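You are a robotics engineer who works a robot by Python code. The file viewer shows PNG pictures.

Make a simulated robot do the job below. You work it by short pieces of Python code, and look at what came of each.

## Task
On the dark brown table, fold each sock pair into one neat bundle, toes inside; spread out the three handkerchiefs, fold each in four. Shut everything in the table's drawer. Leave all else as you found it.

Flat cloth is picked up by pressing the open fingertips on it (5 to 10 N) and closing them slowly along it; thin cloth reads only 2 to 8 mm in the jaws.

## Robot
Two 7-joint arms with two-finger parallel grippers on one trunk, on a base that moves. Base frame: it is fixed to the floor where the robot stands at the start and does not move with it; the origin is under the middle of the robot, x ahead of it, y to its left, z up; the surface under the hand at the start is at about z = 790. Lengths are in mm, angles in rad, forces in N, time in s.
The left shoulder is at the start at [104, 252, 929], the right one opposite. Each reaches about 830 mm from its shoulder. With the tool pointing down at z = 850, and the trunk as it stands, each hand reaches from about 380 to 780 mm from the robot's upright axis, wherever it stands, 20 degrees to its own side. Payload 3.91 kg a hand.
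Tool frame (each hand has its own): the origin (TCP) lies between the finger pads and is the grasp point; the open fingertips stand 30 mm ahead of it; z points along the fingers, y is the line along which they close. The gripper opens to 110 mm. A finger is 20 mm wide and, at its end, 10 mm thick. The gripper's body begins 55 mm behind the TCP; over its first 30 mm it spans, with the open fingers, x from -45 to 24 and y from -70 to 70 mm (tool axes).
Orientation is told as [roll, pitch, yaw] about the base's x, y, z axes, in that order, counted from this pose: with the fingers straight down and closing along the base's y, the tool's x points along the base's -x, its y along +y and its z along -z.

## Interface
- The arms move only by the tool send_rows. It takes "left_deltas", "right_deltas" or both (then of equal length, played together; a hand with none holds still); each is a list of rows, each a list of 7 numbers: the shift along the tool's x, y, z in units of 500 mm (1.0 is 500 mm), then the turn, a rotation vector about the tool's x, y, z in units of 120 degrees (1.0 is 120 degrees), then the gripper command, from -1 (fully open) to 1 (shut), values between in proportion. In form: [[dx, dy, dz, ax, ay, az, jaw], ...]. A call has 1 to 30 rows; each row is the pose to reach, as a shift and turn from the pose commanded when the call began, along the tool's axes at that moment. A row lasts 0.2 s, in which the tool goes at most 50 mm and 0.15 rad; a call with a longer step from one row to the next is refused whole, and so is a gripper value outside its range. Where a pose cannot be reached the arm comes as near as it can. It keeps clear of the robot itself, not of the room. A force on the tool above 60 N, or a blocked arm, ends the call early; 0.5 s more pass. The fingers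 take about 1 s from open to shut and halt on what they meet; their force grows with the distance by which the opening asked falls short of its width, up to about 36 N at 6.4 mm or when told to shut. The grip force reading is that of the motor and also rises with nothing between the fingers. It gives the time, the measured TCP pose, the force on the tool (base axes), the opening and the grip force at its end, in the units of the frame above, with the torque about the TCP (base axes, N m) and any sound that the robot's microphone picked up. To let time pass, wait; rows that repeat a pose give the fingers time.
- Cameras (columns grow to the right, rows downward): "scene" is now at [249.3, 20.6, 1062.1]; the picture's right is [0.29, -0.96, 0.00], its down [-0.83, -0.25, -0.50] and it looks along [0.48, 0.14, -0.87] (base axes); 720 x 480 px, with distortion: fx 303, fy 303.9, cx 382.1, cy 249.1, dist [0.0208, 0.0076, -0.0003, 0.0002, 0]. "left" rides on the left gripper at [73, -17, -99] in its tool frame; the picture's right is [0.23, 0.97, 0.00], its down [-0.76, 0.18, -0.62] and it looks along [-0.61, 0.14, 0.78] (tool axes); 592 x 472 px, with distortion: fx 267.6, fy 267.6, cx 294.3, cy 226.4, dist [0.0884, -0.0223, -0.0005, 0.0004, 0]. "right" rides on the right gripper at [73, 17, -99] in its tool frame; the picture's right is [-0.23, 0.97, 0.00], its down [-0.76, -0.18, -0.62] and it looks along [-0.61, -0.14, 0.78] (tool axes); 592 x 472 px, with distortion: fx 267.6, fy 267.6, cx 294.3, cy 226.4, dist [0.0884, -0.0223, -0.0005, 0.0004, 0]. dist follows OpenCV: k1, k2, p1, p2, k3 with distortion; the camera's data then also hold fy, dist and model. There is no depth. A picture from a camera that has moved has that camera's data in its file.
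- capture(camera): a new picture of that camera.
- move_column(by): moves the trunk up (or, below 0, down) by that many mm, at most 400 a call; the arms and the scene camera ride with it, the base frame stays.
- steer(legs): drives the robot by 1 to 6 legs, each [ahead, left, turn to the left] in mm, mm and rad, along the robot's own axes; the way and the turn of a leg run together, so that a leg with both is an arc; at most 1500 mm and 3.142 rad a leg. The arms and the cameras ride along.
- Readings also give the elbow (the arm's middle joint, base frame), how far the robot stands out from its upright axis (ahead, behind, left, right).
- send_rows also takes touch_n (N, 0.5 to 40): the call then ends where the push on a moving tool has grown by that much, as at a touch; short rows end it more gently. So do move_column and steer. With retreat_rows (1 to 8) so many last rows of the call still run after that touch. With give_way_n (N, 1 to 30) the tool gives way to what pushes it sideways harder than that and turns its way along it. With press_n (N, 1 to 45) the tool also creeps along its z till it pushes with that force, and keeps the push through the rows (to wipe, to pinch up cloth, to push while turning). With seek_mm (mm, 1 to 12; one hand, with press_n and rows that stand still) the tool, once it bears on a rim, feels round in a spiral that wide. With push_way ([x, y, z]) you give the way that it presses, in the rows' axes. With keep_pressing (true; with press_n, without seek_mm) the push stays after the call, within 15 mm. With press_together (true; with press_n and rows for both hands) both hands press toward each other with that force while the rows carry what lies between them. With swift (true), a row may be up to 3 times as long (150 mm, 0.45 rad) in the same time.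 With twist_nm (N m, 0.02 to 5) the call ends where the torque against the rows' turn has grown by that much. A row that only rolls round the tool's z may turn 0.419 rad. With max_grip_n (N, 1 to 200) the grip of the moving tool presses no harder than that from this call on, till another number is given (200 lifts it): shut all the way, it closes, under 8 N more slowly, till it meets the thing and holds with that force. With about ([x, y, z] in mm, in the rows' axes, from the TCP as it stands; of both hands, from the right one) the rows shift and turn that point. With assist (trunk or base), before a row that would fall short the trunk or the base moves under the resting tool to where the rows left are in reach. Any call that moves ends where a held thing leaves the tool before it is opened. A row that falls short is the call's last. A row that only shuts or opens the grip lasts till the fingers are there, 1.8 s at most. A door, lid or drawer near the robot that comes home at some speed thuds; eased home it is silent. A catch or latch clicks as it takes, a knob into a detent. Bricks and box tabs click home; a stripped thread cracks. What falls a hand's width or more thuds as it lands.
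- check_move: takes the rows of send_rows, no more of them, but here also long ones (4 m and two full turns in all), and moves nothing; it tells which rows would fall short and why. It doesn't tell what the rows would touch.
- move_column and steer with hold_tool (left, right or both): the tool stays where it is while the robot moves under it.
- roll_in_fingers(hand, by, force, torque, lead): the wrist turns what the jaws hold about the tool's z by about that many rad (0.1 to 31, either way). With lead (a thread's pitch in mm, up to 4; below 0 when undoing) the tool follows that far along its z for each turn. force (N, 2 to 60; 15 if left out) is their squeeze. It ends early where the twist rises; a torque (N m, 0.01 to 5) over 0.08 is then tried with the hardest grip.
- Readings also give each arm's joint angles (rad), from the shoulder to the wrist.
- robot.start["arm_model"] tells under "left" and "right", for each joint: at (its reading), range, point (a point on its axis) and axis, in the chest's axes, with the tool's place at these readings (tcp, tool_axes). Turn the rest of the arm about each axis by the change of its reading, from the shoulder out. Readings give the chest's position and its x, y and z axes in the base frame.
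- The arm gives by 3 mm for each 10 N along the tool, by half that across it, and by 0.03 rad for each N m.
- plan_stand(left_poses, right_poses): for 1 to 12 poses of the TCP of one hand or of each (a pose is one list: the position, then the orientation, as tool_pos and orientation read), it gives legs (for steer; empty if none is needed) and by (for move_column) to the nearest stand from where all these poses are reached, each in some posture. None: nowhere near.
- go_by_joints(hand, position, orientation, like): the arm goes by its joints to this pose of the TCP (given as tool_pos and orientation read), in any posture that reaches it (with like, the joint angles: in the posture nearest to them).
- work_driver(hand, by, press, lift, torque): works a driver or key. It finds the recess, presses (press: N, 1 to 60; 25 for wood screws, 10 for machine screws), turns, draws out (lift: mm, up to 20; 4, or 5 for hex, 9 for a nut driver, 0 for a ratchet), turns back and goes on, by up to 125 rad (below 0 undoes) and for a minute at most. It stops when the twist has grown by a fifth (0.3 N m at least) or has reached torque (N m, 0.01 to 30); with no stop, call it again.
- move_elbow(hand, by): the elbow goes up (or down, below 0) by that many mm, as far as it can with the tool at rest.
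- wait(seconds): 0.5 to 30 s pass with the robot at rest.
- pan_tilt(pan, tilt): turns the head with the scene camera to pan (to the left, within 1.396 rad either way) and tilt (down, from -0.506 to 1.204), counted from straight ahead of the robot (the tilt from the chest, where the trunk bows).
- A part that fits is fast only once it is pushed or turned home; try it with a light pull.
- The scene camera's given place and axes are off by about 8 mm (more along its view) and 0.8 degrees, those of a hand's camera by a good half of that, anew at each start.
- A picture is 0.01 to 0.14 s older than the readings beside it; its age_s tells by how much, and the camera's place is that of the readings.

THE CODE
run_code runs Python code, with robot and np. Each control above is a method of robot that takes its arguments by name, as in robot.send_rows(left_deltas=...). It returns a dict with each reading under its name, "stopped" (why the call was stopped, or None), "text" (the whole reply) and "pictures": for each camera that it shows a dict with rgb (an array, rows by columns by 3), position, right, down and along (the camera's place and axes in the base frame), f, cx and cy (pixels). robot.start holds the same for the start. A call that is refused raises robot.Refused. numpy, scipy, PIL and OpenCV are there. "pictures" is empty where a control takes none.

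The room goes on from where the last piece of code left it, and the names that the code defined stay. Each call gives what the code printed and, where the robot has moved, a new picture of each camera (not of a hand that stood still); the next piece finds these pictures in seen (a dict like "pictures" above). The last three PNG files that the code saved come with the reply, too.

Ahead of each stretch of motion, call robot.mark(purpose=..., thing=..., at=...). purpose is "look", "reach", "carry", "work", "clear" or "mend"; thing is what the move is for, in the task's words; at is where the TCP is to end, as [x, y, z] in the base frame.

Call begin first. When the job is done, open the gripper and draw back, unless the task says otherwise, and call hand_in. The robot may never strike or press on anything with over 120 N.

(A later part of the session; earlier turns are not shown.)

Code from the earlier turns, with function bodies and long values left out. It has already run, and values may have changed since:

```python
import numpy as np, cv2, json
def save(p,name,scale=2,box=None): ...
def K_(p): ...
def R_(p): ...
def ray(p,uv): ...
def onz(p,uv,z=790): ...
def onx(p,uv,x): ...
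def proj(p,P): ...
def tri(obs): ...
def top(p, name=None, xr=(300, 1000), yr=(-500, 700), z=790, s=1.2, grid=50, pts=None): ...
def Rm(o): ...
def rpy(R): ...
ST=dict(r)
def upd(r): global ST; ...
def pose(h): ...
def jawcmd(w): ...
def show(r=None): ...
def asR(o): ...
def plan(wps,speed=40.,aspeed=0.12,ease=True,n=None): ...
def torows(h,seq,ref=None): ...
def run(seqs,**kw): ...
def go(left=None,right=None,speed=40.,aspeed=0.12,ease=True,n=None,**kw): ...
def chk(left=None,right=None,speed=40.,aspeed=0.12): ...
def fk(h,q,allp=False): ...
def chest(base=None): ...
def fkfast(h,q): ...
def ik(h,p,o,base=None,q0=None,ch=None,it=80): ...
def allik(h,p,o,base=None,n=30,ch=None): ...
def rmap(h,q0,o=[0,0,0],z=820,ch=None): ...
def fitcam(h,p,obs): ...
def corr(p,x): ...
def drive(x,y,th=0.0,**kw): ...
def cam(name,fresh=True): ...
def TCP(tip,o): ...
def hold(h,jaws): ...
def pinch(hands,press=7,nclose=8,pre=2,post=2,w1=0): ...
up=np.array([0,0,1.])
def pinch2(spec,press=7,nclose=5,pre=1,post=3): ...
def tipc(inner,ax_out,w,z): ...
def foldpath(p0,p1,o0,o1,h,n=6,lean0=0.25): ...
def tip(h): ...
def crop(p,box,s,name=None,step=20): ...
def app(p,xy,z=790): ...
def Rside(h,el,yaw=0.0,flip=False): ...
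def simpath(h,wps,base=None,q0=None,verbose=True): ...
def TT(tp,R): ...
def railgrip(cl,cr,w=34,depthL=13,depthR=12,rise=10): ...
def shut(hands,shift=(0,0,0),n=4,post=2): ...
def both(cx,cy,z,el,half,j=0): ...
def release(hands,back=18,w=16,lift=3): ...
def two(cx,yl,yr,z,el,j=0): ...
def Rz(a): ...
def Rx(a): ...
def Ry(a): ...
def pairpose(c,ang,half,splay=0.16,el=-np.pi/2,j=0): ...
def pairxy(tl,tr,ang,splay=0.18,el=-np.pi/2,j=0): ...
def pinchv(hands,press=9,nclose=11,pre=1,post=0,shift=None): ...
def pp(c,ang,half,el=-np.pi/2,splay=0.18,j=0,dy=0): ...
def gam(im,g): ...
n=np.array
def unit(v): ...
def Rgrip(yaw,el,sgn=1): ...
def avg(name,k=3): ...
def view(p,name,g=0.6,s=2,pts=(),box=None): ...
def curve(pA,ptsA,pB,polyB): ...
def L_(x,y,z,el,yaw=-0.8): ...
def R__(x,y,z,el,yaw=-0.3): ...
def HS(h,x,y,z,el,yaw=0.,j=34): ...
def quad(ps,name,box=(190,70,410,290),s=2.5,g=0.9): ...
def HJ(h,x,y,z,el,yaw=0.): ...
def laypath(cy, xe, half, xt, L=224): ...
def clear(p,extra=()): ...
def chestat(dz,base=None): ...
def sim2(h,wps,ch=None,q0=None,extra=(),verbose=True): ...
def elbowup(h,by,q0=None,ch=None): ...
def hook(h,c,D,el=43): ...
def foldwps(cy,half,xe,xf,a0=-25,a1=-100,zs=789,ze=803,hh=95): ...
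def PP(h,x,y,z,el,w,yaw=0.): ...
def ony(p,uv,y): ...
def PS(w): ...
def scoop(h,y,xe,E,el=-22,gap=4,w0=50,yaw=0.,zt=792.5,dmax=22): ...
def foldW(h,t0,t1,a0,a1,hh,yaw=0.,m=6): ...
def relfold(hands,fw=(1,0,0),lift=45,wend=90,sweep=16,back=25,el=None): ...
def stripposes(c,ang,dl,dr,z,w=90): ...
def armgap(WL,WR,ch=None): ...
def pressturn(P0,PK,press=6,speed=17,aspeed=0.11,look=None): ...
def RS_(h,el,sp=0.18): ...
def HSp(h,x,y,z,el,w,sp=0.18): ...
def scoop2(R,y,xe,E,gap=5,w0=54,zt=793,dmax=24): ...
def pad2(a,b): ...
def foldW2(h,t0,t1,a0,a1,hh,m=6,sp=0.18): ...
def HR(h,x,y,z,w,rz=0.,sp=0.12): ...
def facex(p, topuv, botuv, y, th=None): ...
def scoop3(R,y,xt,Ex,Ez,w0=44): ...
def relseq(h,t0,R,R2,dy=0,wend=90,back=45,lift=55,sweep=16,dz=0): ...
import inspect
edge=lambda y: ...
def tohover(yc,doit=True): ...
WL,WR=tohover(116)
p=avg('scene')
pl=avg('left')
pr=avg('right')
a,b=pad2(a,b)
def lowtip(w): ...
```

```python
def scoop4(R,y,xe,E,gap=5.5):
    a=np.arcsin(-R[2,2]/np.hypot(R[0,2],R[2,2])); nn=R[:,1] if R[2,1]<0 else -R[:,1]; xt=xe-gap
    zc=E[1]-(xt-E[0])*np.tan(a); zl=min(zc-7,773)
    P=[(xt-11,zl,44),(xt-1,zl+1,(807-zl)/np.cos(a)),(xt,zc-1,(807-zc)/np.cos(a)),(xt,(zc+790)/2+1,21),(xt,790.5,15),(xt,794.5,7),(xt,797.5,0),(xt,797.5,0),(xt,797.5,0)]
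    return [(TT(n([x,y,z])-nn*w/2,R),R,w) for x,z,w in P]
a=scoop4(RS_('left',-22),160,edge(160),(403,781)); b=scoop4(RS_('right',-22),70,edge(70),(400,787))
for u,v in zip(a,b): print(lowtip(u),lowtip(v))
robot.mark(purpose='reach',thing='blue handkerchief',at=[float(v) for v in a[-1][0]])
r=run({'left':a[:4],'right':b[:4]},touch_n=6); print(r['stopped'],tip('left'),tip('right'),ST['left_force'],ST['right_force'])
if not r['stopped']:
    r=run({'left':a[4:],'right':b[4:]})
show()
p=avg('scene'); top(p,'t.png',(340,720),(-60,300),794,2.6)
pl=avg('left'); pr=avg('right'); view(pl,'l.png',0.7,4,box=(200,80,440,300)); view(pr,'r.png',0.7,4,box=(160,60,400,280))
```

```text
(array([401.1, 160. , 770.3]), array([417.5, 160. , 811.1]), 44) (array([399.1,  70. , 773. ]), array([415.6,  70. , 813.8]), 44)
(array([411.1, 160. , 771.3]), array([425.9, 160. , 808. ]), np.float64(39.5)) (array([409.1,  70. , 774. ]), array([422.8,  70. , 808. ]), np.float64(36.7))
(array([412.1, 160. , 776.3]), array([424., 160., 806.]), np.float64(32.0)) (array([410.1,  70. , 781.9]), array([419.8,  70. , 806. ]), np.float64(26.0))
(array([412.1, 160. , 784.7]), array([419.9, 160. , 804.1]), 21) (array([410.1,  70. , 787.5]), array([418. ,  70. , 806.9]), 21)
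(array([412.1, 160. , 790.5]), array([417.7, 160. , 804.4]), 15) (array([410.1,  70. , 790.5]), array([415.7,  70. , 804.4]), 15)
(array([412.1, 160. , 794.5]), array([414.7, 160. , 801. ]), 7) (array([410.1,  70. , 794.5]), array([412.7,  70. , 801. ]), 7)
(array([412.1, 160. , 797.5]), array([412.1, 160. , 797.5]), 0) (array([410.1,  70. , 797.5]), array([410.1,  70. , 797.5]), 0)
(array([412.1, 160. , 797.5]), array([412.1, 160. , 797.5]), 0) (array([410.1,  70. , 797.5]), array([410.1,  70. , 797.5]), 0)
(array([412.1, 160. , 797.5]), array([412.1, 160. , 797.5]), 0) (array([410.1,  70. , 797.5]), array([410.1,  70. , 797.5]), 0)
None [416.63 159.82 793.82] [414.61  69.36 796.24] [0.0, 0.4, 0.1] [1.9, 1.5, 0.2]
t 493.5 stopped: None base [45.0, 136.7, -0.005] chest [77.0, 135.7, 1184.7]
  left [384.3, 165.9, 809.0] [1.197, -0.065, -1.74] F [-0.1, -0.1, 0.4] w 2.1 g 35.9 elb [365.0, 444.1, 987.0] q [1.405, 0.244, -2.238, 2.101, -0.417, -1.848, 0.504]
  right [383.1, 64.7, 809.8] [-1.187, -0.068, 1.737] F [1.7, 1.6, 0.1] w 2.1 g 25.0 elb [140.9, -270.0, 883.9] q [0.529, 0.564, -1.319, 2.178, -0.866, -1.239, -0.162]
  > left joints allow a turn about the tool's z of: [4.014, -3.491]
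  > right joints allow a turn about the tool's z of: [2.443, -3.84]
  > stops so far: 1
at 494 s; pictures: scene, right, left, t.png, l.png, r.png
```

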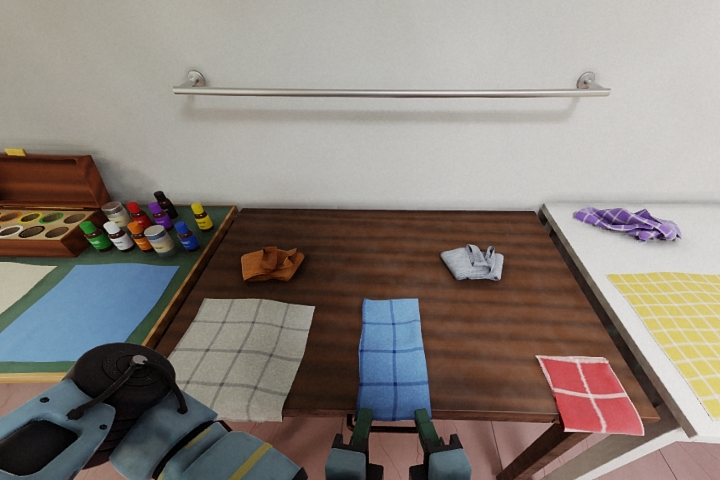

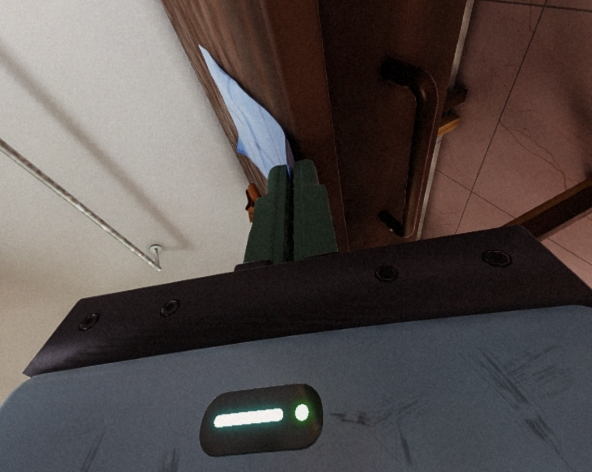

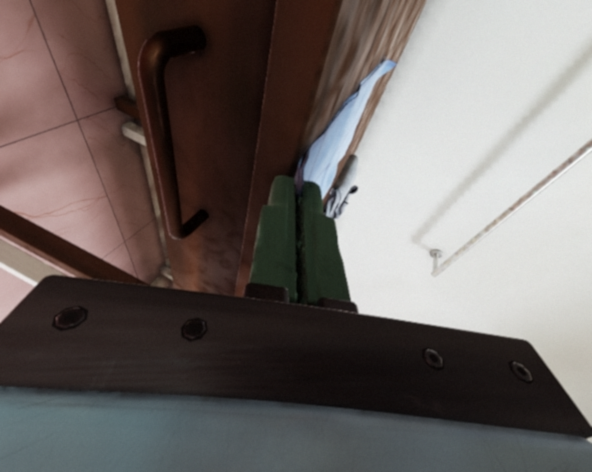

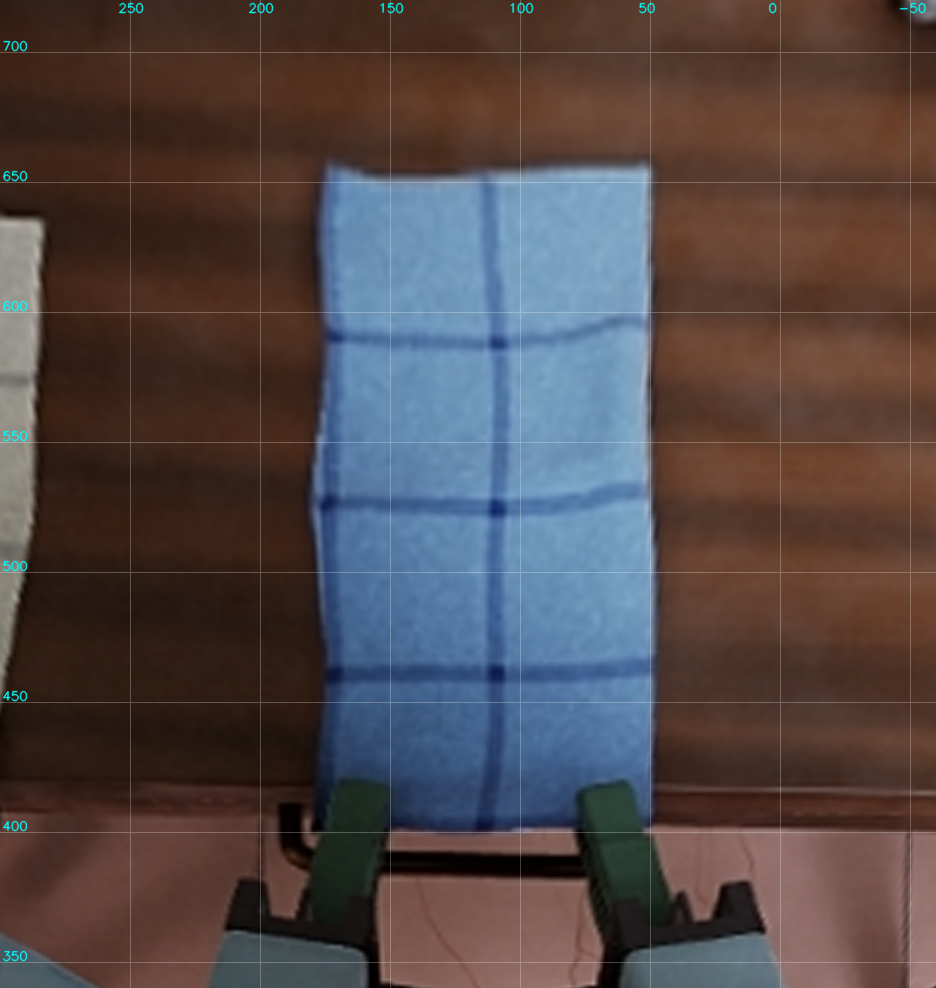

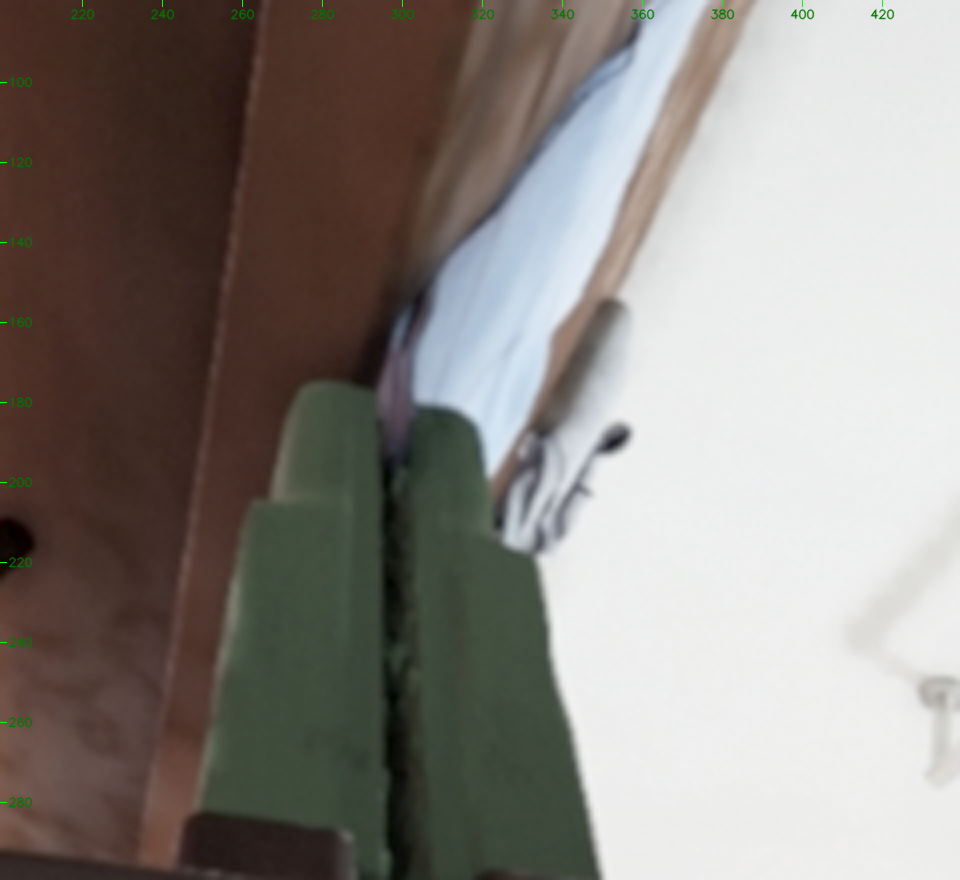

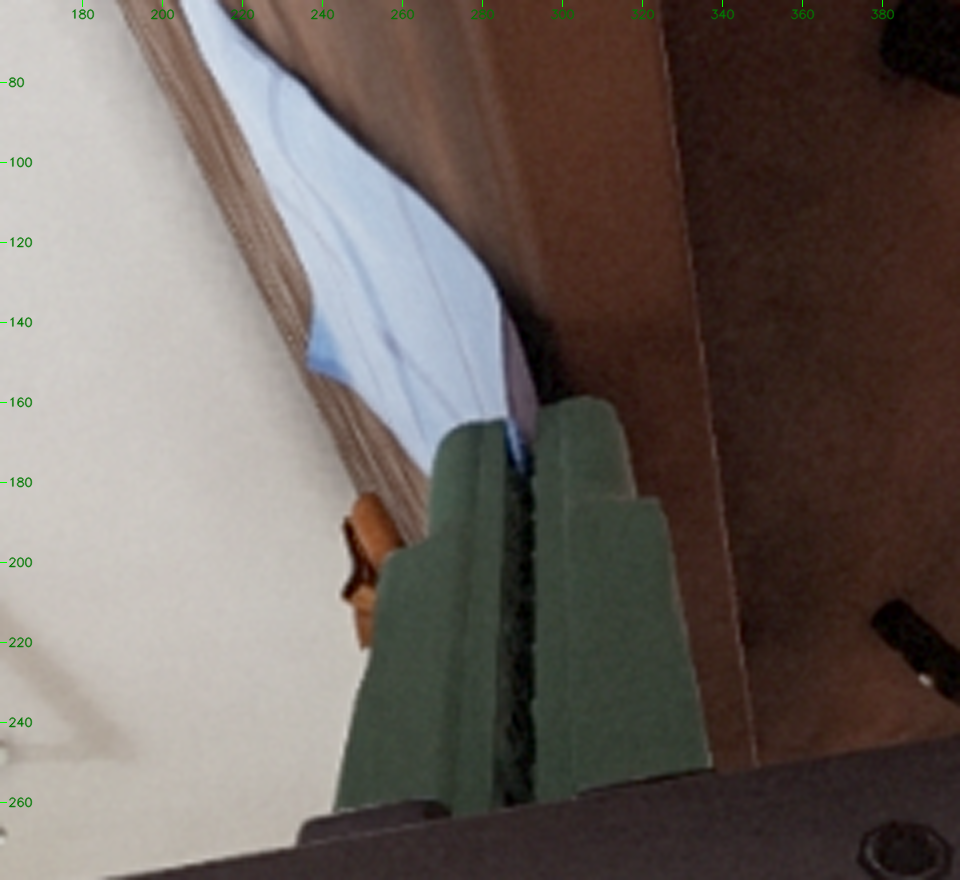

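```python
tl,tr=tip('left'),tip('right')
WL=[HSp('left',*(tl+[-1,0,16]),-24,0)]+foldW2('left',tl+[0,0,10],(639,158,806),-24,-100,86)
WR=[HSp('right',*(tr+[-1,0,16]),-24,0)]+foldW2('right',tr+[0,0,10],(639,68,806),-24,-100,86)
print(armgap(WL,WR)); print(sim2('left',WL,verbose=False)[1:],sim2('right',WR,verbose=False)[1:])
c=chk(left=WL,right=WR,speed=22)
if 'every row' in c['text']:
    robot.mark(purpose='work',thing='blue handkerchief',at=[float(v) for v in WL[-1][0]])
    r=go(left=WL,right=WR,speed=22); show()
    p=avg('scene'); top(p,'t.png',(440,740),(-30,260),796,3)
    pl=avg('left'); pr=avg('right'); view(pl,'l.png',0.7,2); view(pr,'r.png',0.7,2)
```

```text
[(128, 0), (128, 0), (128, 0), (128, 0), (128, 0), (128, 0), (128, 0)]
(0.11268073580656551, np.float64(208.28790889166035), np.float64(198.19833576963978)) (0.2067150412078421, np.float64(174.9409083839028), np.float64(197.46850989569802))
19 rows: every row is in reach
t 497.8 stopped: None base [45.0, 136.7, -0.005] chest [76.9, 136.0, 1184.8]
  left [643.9, 163.2, 834.7] [-0.176, -0.18, -1.543] F [0.3, 0.0, 0.2] w 2.1 g 35.7 elb [412.2, 346.9, 1075.9] q [1.634, -0.03, -1.349, 0.583, 1.449, -1.459, -0.983]
  right [643.7, 63.4, 835.6] [0.175, -0.176, 1.541] F [-0.2, -0.2, 0.2] w 2.1 g 25.9 elb [392.9, -93.1, 1029.1] q [1.438, -0.014, -0.733, 0.721, 0.85, -1.689, -1.072]
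  > left joints allow a turn about the tool's z of: [1.92, -4.014]
  > right joints allow a turn about the tool's z of: [4.363, -1.92]
  > stops so far: 1
at 498 s; pictures: scene, right, left, t.png, l.png, r.png
```

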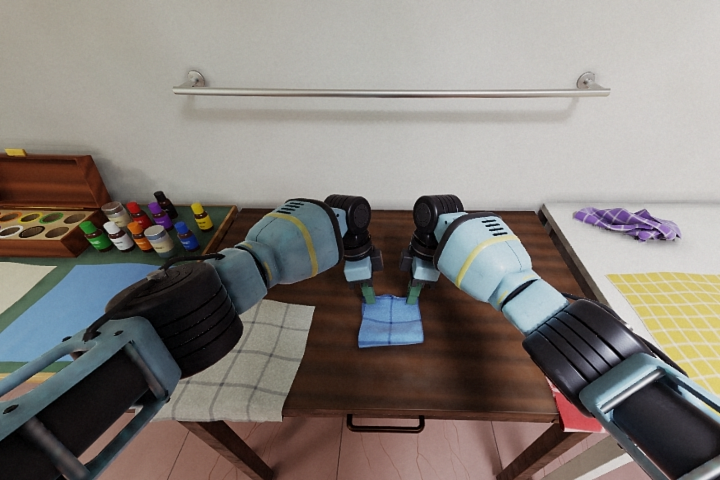

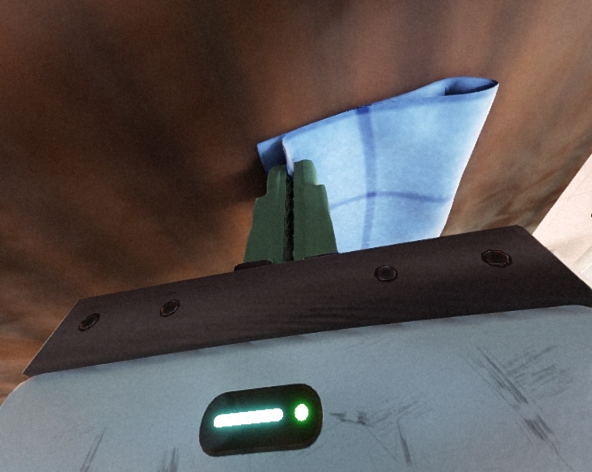

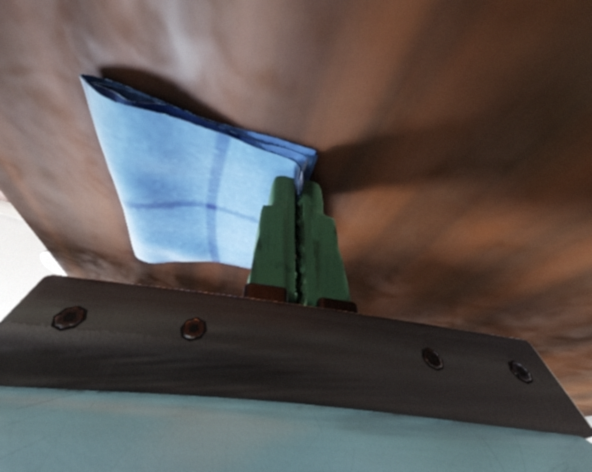

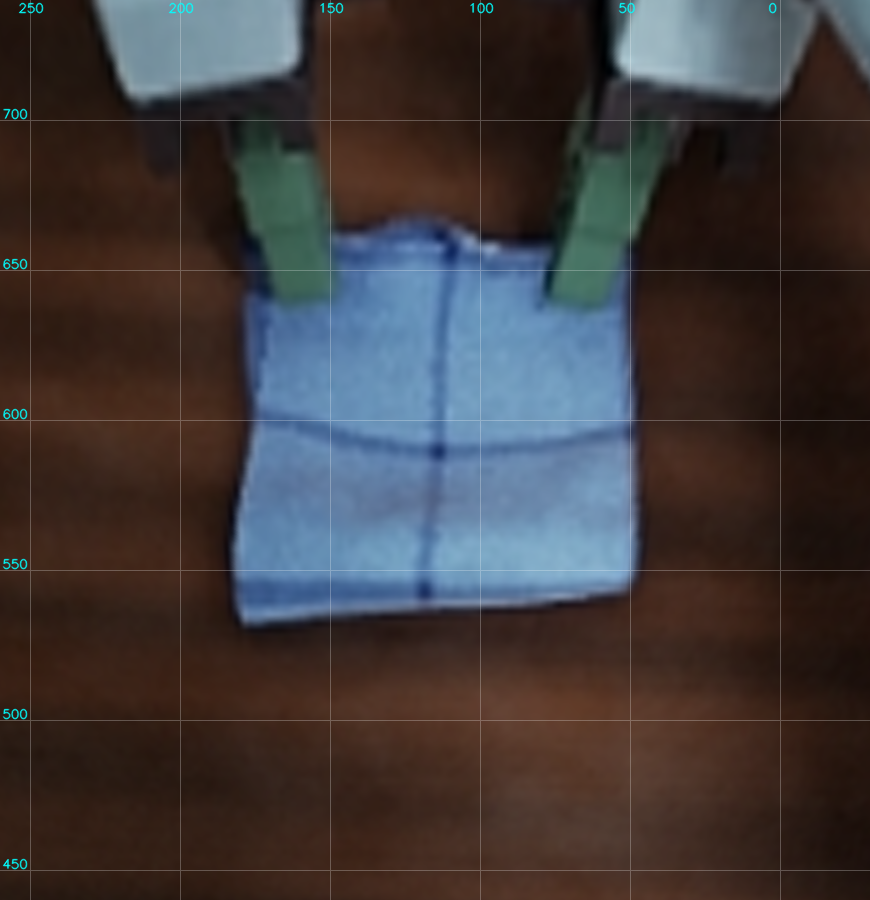

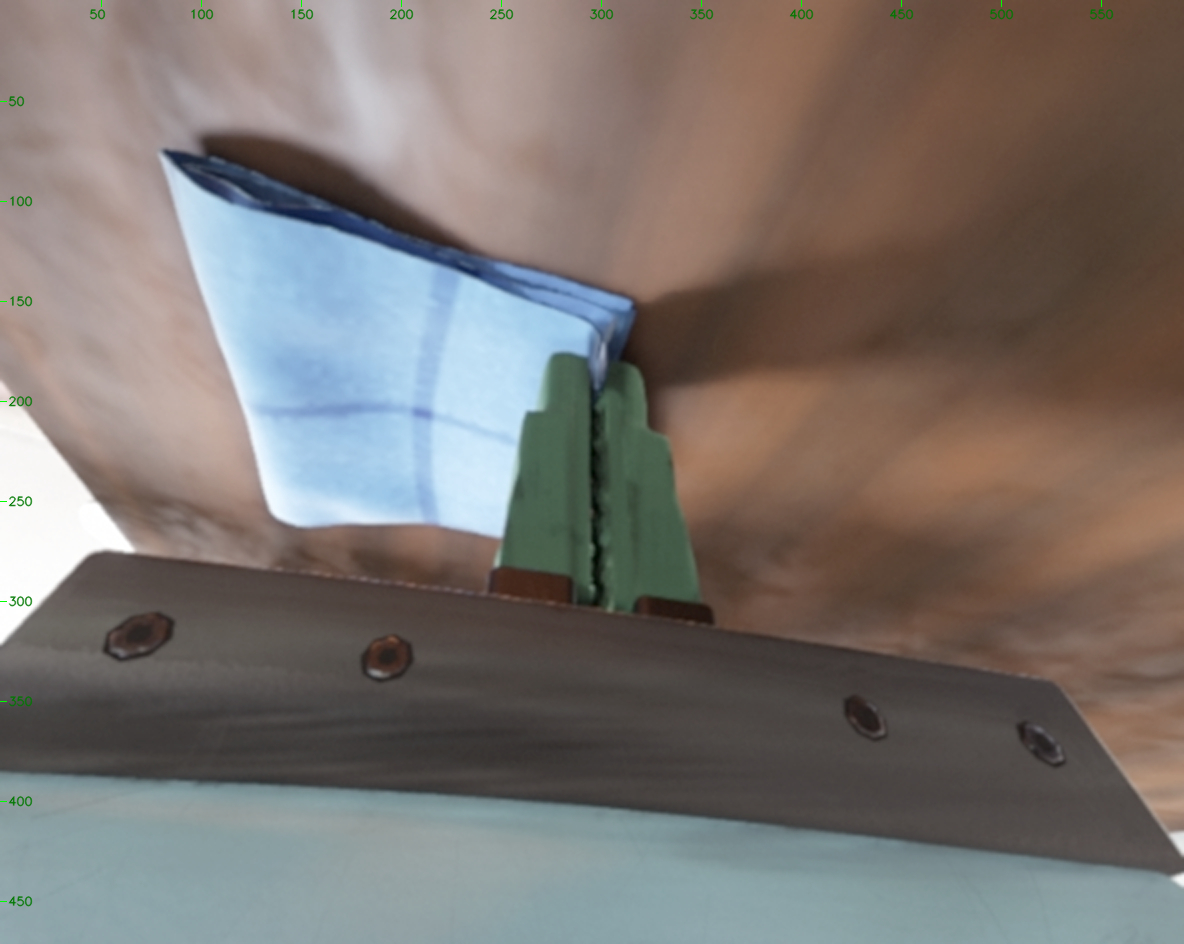

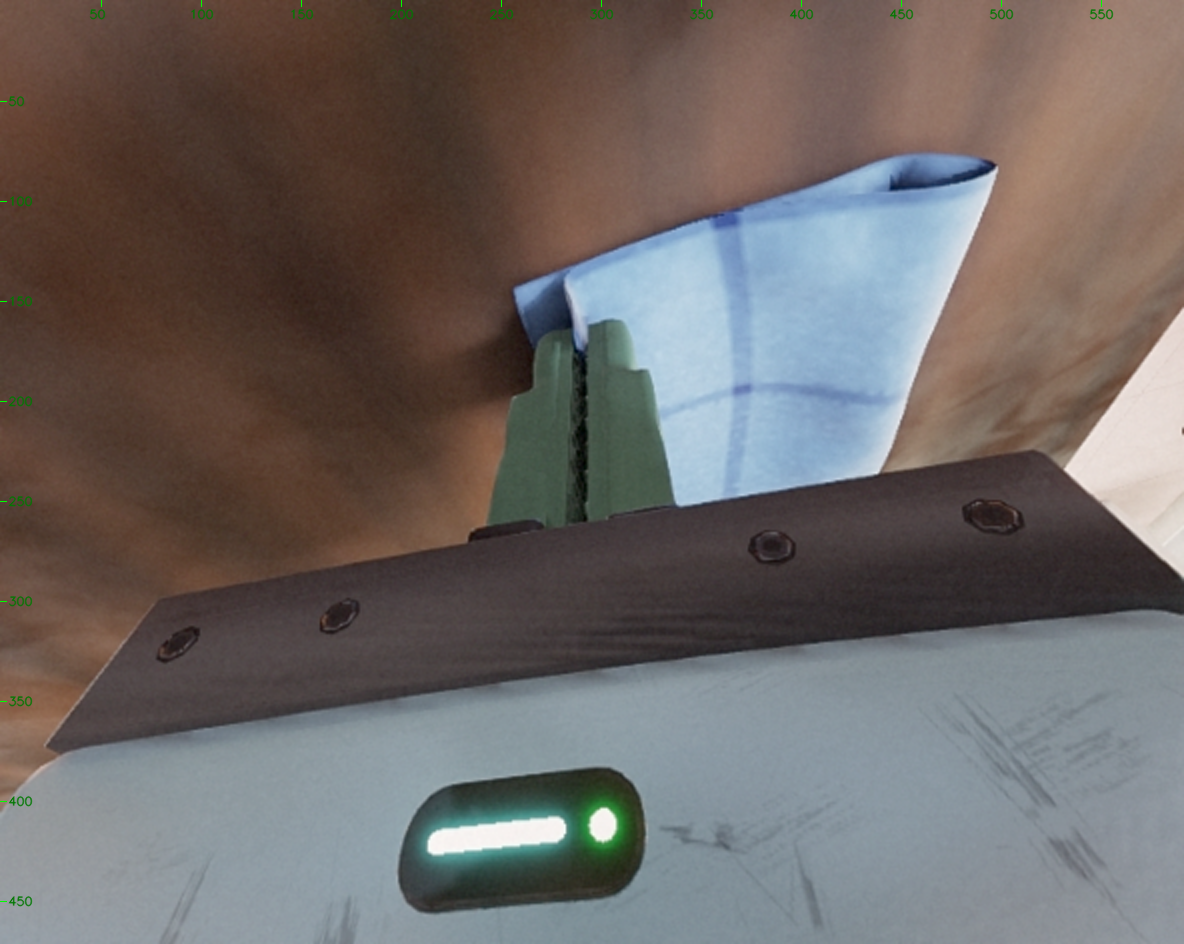

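```python
def rel2(h,sweep=18,back=49,lift=36,wend=60,dy=0):
    t0=tip(h); R=pose(h)[1]; R2=RS_(h,-88,0.14); R3=RS_(h,-90,0.12)
    W=relseq(h,t0,R,R2,dy=dy,wend=wend,back=back,lift=lift,sweep=sweep)
    return W
a=rel2('left'); b=rel2('right')
for u in a: print((u[0]+30*u[1][:,2]).round(1),u[2])
c=robot.check_move(left_deltas=torows('left',a),right_deltas=torows('right',b)); print(c['text'])
if 'every row' in c['text']:
    robot.mark(purpose='clear',thing='blue handkerchief',at=[float(v) for v in a[-1][0]])
    r=run({'left':a,'right':b}); show()
    p=avg('scene'); top(p,'t.png',(440,740),(-30,260),798,3)
    pl=avg('left'); pr=avg('right'); view(pl,'l.png',0.7,2); view(pr,'r.png',0.7,2)
```

```text
[642.8 157.8 805.6] 8
[646.8 157.8 805.6] 16
[653.8 157.8 805.6] 21
[659.8 157.8 805.6] 24
[662.8 157.8 811.6] 26
[658.8 157.8 829.6] 40
[627.4 157.8 834.4] 50.0
[607.8 157.8 841.6] 60
every row is in reach
t 500.0 stopped: None base [45.0, 136.7, -0.005] chest [77.0, 135.8, 1185.2]
  left [606.6, 162.2, 871.1] [0.033, -0.14, -1.574] F [0.1, -0.1, 0.2] w 60.1 g 0.1 elb [413.1, 433.1, 1080.1] q [1.651, 0.229, -1.435, 1.25, 1.311, -1.398, -0.567]
  right [606.9, 63.1, 872.0] [-0.035, -0.138, 1.574] F [0.2, -0.5, -0.8] w 60.5 g 0.0 elb [364.0, -145.1, 982.1] q [1.271, 0.143, -0.759, 1.323, 0.766, -1.784, -0.831]
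  > left joints allow a turn about the tool's z of: [2.443, -3.665]
  > right joints allow a turn about the tool's z of: [3.316, -2.269]
  > stops so far: 1
at 500 s; pictures: scene, right, left, t.png, l.png, r.png
```

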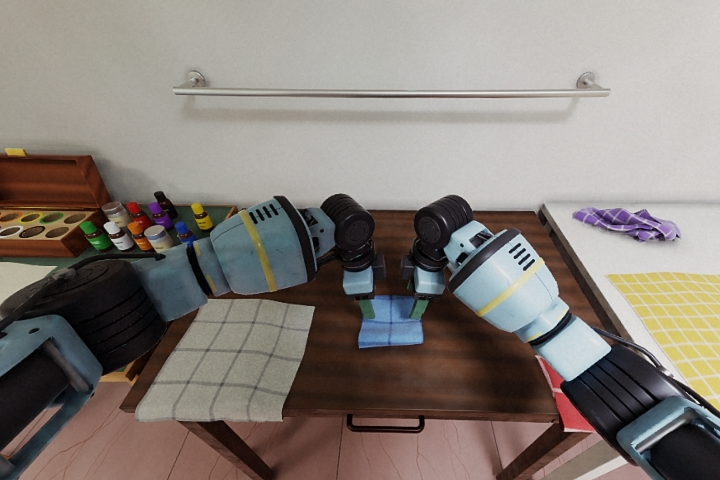

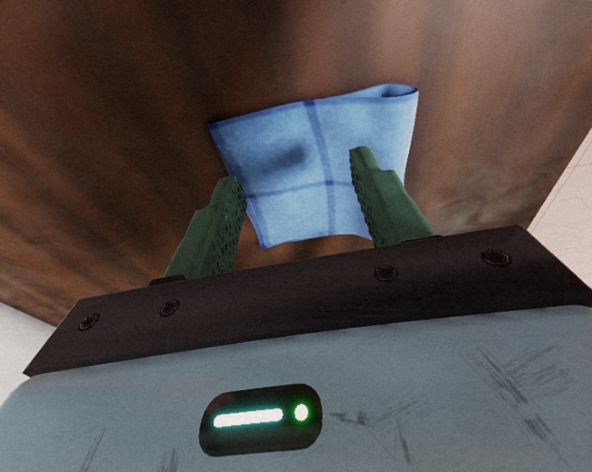

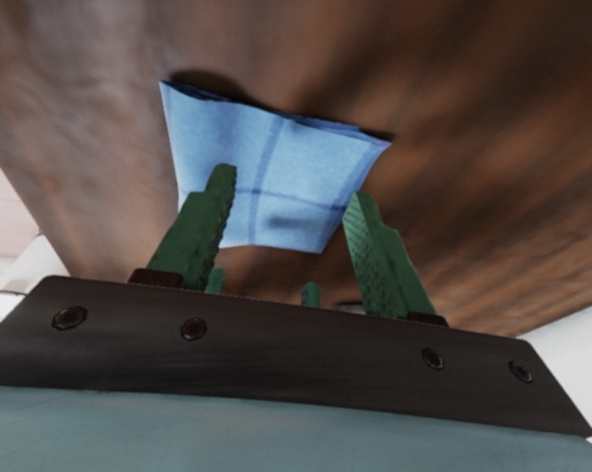

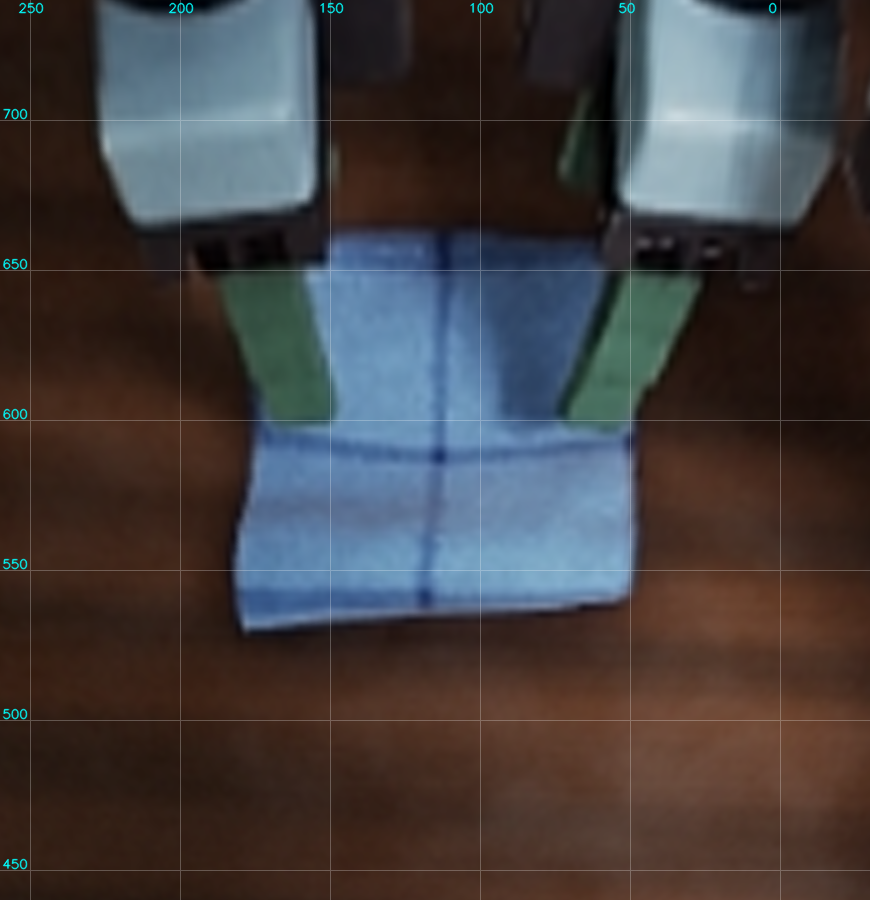

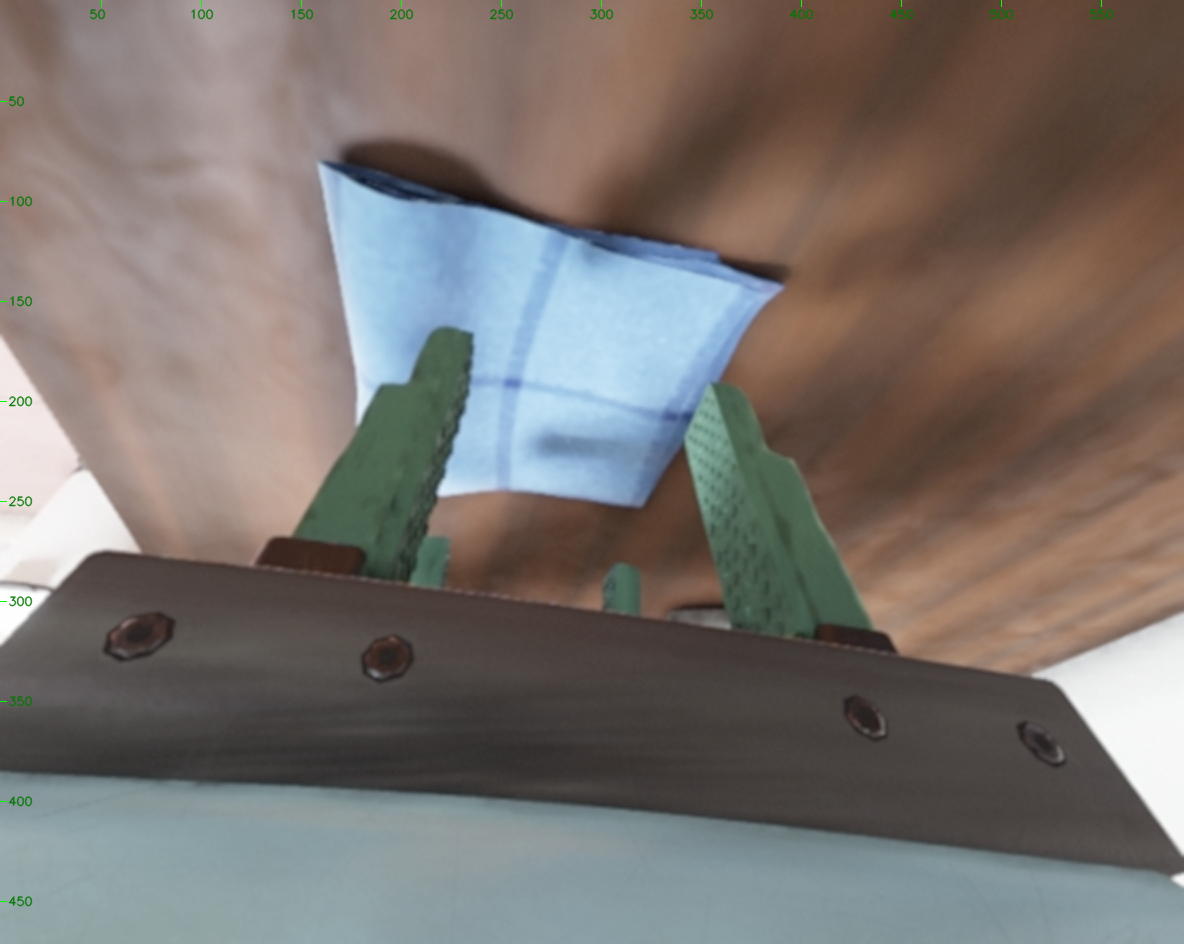

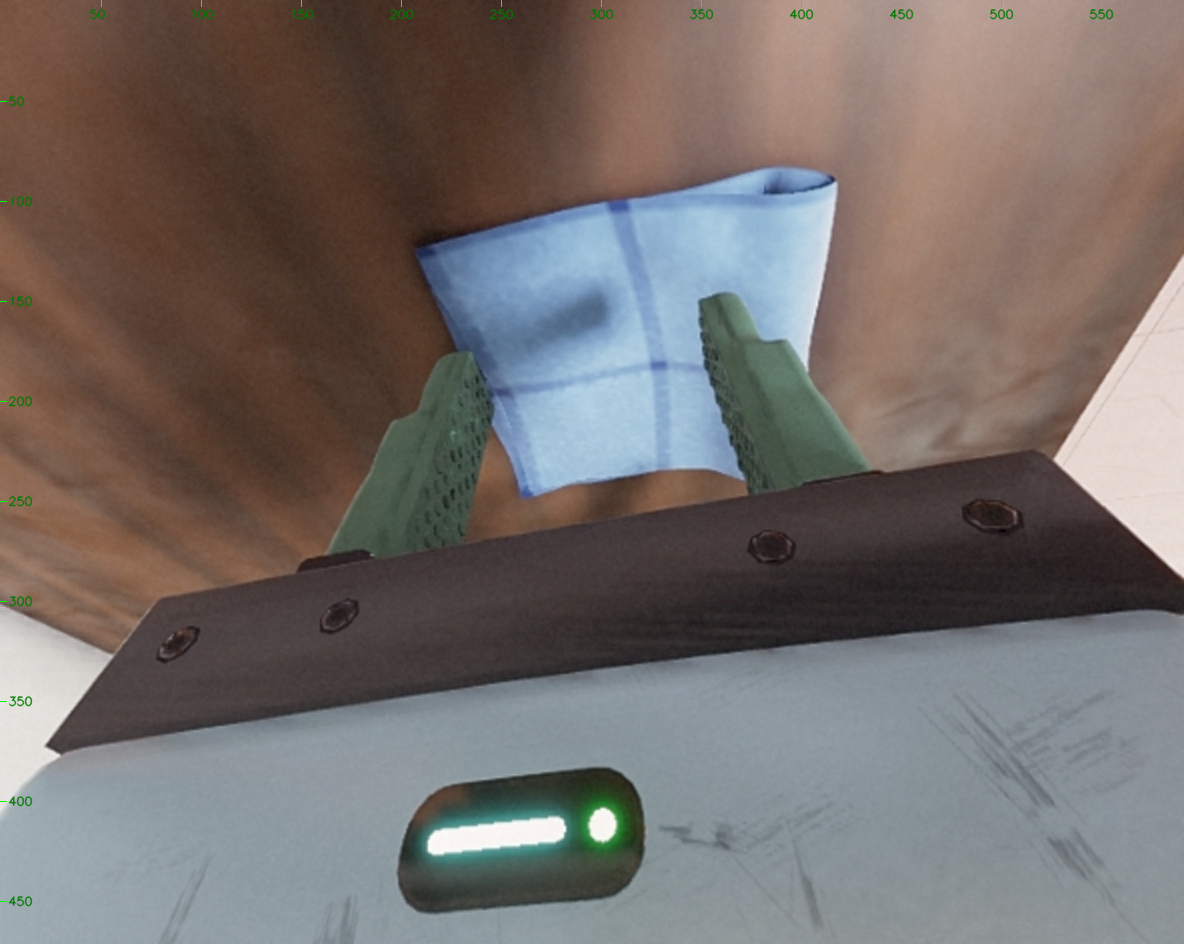

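```python
P0=(HR('left',608,158,806,60),HR('right',608,68,806,60))
PK=[(HR('left',540,156,796,60),HR('right',540,66,796,60)),(HR('left',466,154,796,60),HR('right',466,64,796,60))]
WL=[P0[0]]+[a for a,b in PK]; WR=[P0[1]]+[b for a,b in PK]
print(armgap(WL,WR)); c=chk(left=WL,right=WR,speed=25)
if 'every row' in c['text']:
    robot.mark(purpose='carry',thing='blue handkerchief',at=[float(v) for v in WL[-1][0]])
    r=pressturn(P0,PK,press=6,speed=18); show()
    p=avg('scene'); top(p,'t.png',(340,740),(-30,600),796,2)
```

```text
[(115, 0), (115, 0), (115, 0)]
9 rows: every row is in reach
pressed None [608.2 157.  796.1] [607.8  69.9 796.1] [0.1, 0.0, 0.8] [0.0, -0.1, 0.0]
t 504.2 stopped: None base [45.0, 136.7, -0.005] chest [76.4, 135.9, 1185.3]
  left [467.2, 155.6, 824.7] [0.005, -0.117, -1.569] F [1.8, 0.1, 6.3] w 60.1 g 0.1 elb [384.0, 474.9, 1031.9] q [1.489, 0.358, -1.501, 1.752, 1.133, -1.436, -0.182]
  right [467.0, 60.5, 824.0] [-0.009, -0.122, 1.571] F [1.7, -0.3, 6.1] w 59.6 g 0.3 elb [283.0, -190.1, 911.9] q [0.949, 0.286, -0.82, 1.845, 0.71, -1.876, -0.592]
  > left joints allow a turn about the tool's z of: [2.967, -3.665]
  > right joints allow a turn about the tool's z of: [3.665, -2.793]
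  > stops so far: 1
at 504 s; pictures: scene, right, left, t.png
```

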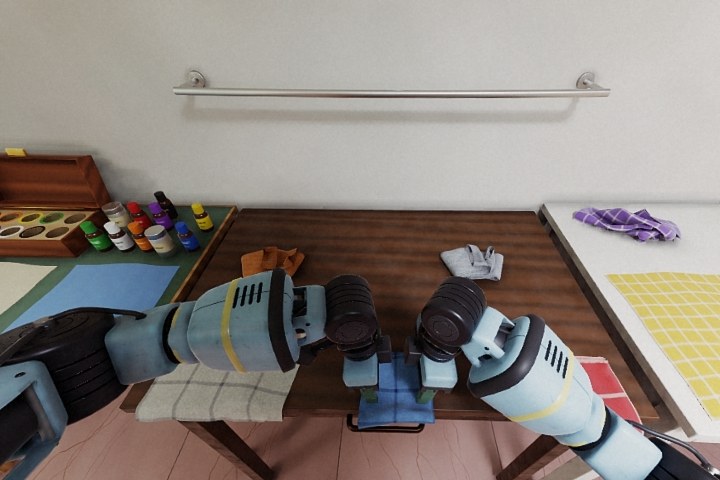

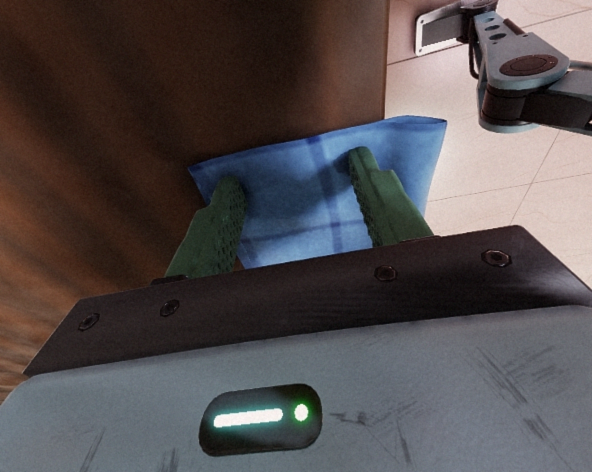

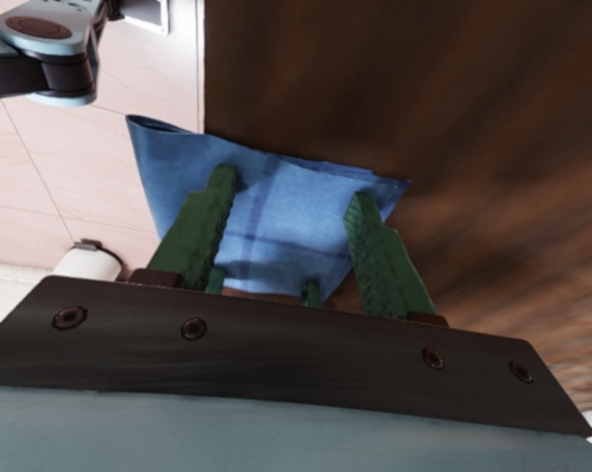

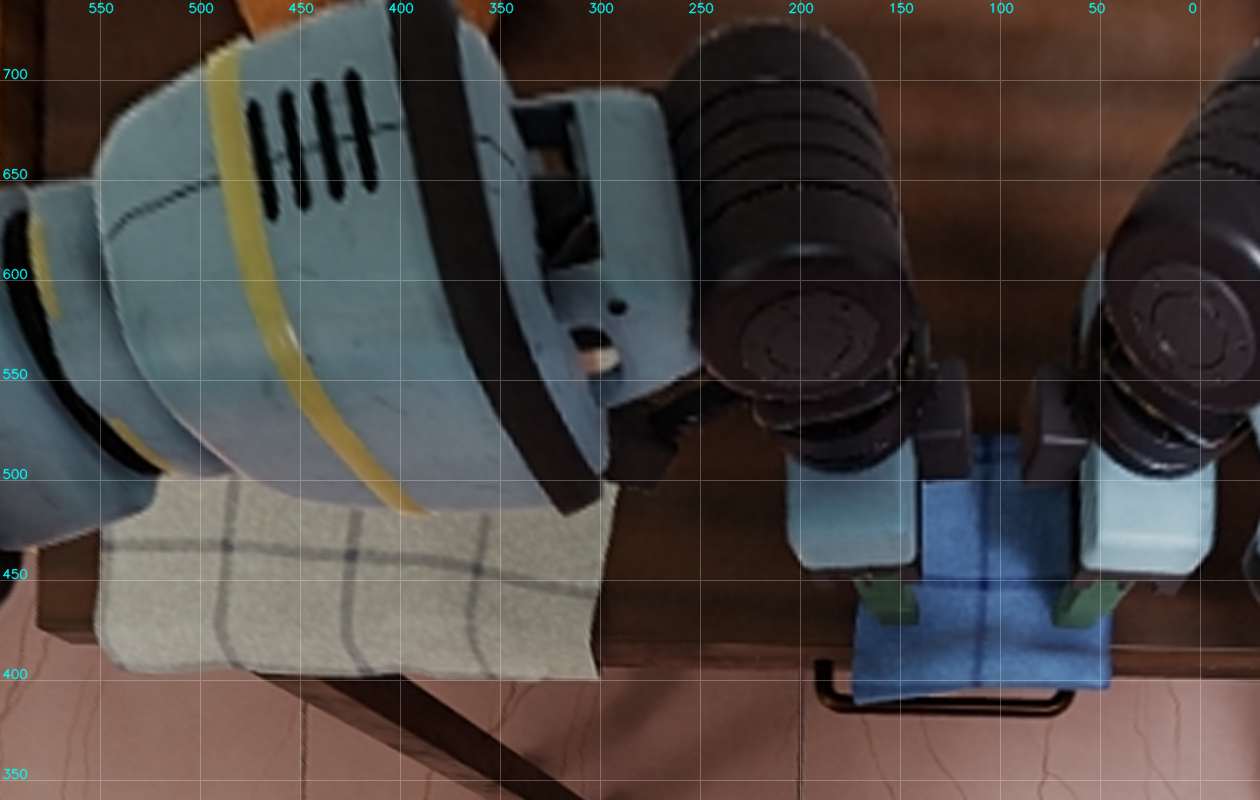

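```python
by=ST['robot x, y, heading'][1]
(pl_,Rl_),(pr_,Rr_)=pose('left'),pose('right')
WL=[(pl_+up*24,Rl_,60),PP('left',425,by+62,862,-66,54),PP('left',378,by+100,840,-30,48)]
WR=[(pr_+up*24,Rr_,60),PP('right',425,by-88,862,-66,54),PP('right',372,by-100,840,-30,48)]
print(armgap(WL,WR)); sim2('left',WL); sim2('right',WR)
c=chk(left=WL,right=WR,speed=36)
if 'every row' in c['text']:
    robot.mark(purpose='reach',thing='white handkerchief',at=[360.,527.,803.])
    r=go(left=WL,right=WR,speed=36)
    if not r['stopped']: r=drive(45,427)
    show()
    p=avg('scene'); top(p,'t.png',(340,720),(230,620),794,2.6)
    pl=avg('left'); pr=avg('right'); view(pl,'l.png',0.7,2); view(pr,'r.png',0.7,2)
```

```text
[(113, 0), (150, 0), (195, 19)]
   left [467. 156. 849.] err 0.2 dq 0.02 q [ 1.52  0.36 -1.48  1.79  1.17 -1.48 -0.16] elb [ 389.  477. 1043.] wr [ 466.  178. 1037.] clr elb 248 fore 234
   left [413. 199. 889.] err 0.0 dq 0.09 q [ 1.58  0.45 -1.63  2.27  0.75 -1.72  0.21] elb [ 387.  503. 1060.] wr [ 336.  199. 1063.] clr elb 256 fore 253
   left [352. 237. 855.] err 18.6 dq 0.49 q [ 1.92 -0.06 -2.53  2.4   0.37 -1.97  1.19] elb [ 426.  349. 1137.] wr [203. 230. 960.] clr elb 241 fore 243
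   right [467.  60. 848.] err 0.2 dq 0.03 q [ 0.98  0.28 -0.8   1.88  0.74 -1.94 -0.57] elb [ 291. -188.  918.] wr [ 465.   37. 1037.] clr elb 177 fore 173
   right [413.  49. 889.] err 0.2 dq 0.11 q [ 1.09  0.44 -1.16  2.31  0.47 -1.97 -0.22] elb [ 303. -235.  945.] wr [ 336.   49. 1063.] clr elb 179 fore 182
   right [346.  37. 855.] err 0.0 dq 0.14 q [ 0.96  0.54 -1.76  2.4  -0.6  -1.89 -0.02] elb [ 250. -263.  922.] wr [181.  37. 950.] clr elb 174 fore 216
11 rows: every row is in reach
t 510.1 stopped: None base [40.6, 431.1, -0.002] chest [76.2, 430.4, 1185.4]
  left [350.4, 532.8, 852.4] [1.042, 0.0, -1.573] F [0.0, 0.1, 0.7] w 47.0 g 0.1 elb [308.9, 816.0, 958.0] q [1.201, 0.496, -1.979, 2.402, -0.449, -1.991, 0.199]
  right [345.3, 331.9, 854.3] [-1.03, 0.008, 1.576] F [1.8, 1.1, 0.6] w 49.6 g 0.2 elb [255.1, 33.0, 922.9] q [0.979, 0.536, -1.77, 2.407, -0.574, -1.904, -0.021]
  > stops so far: 1
at 510 s; pictures: scene, right, left, t.png, l.png, r.png
```

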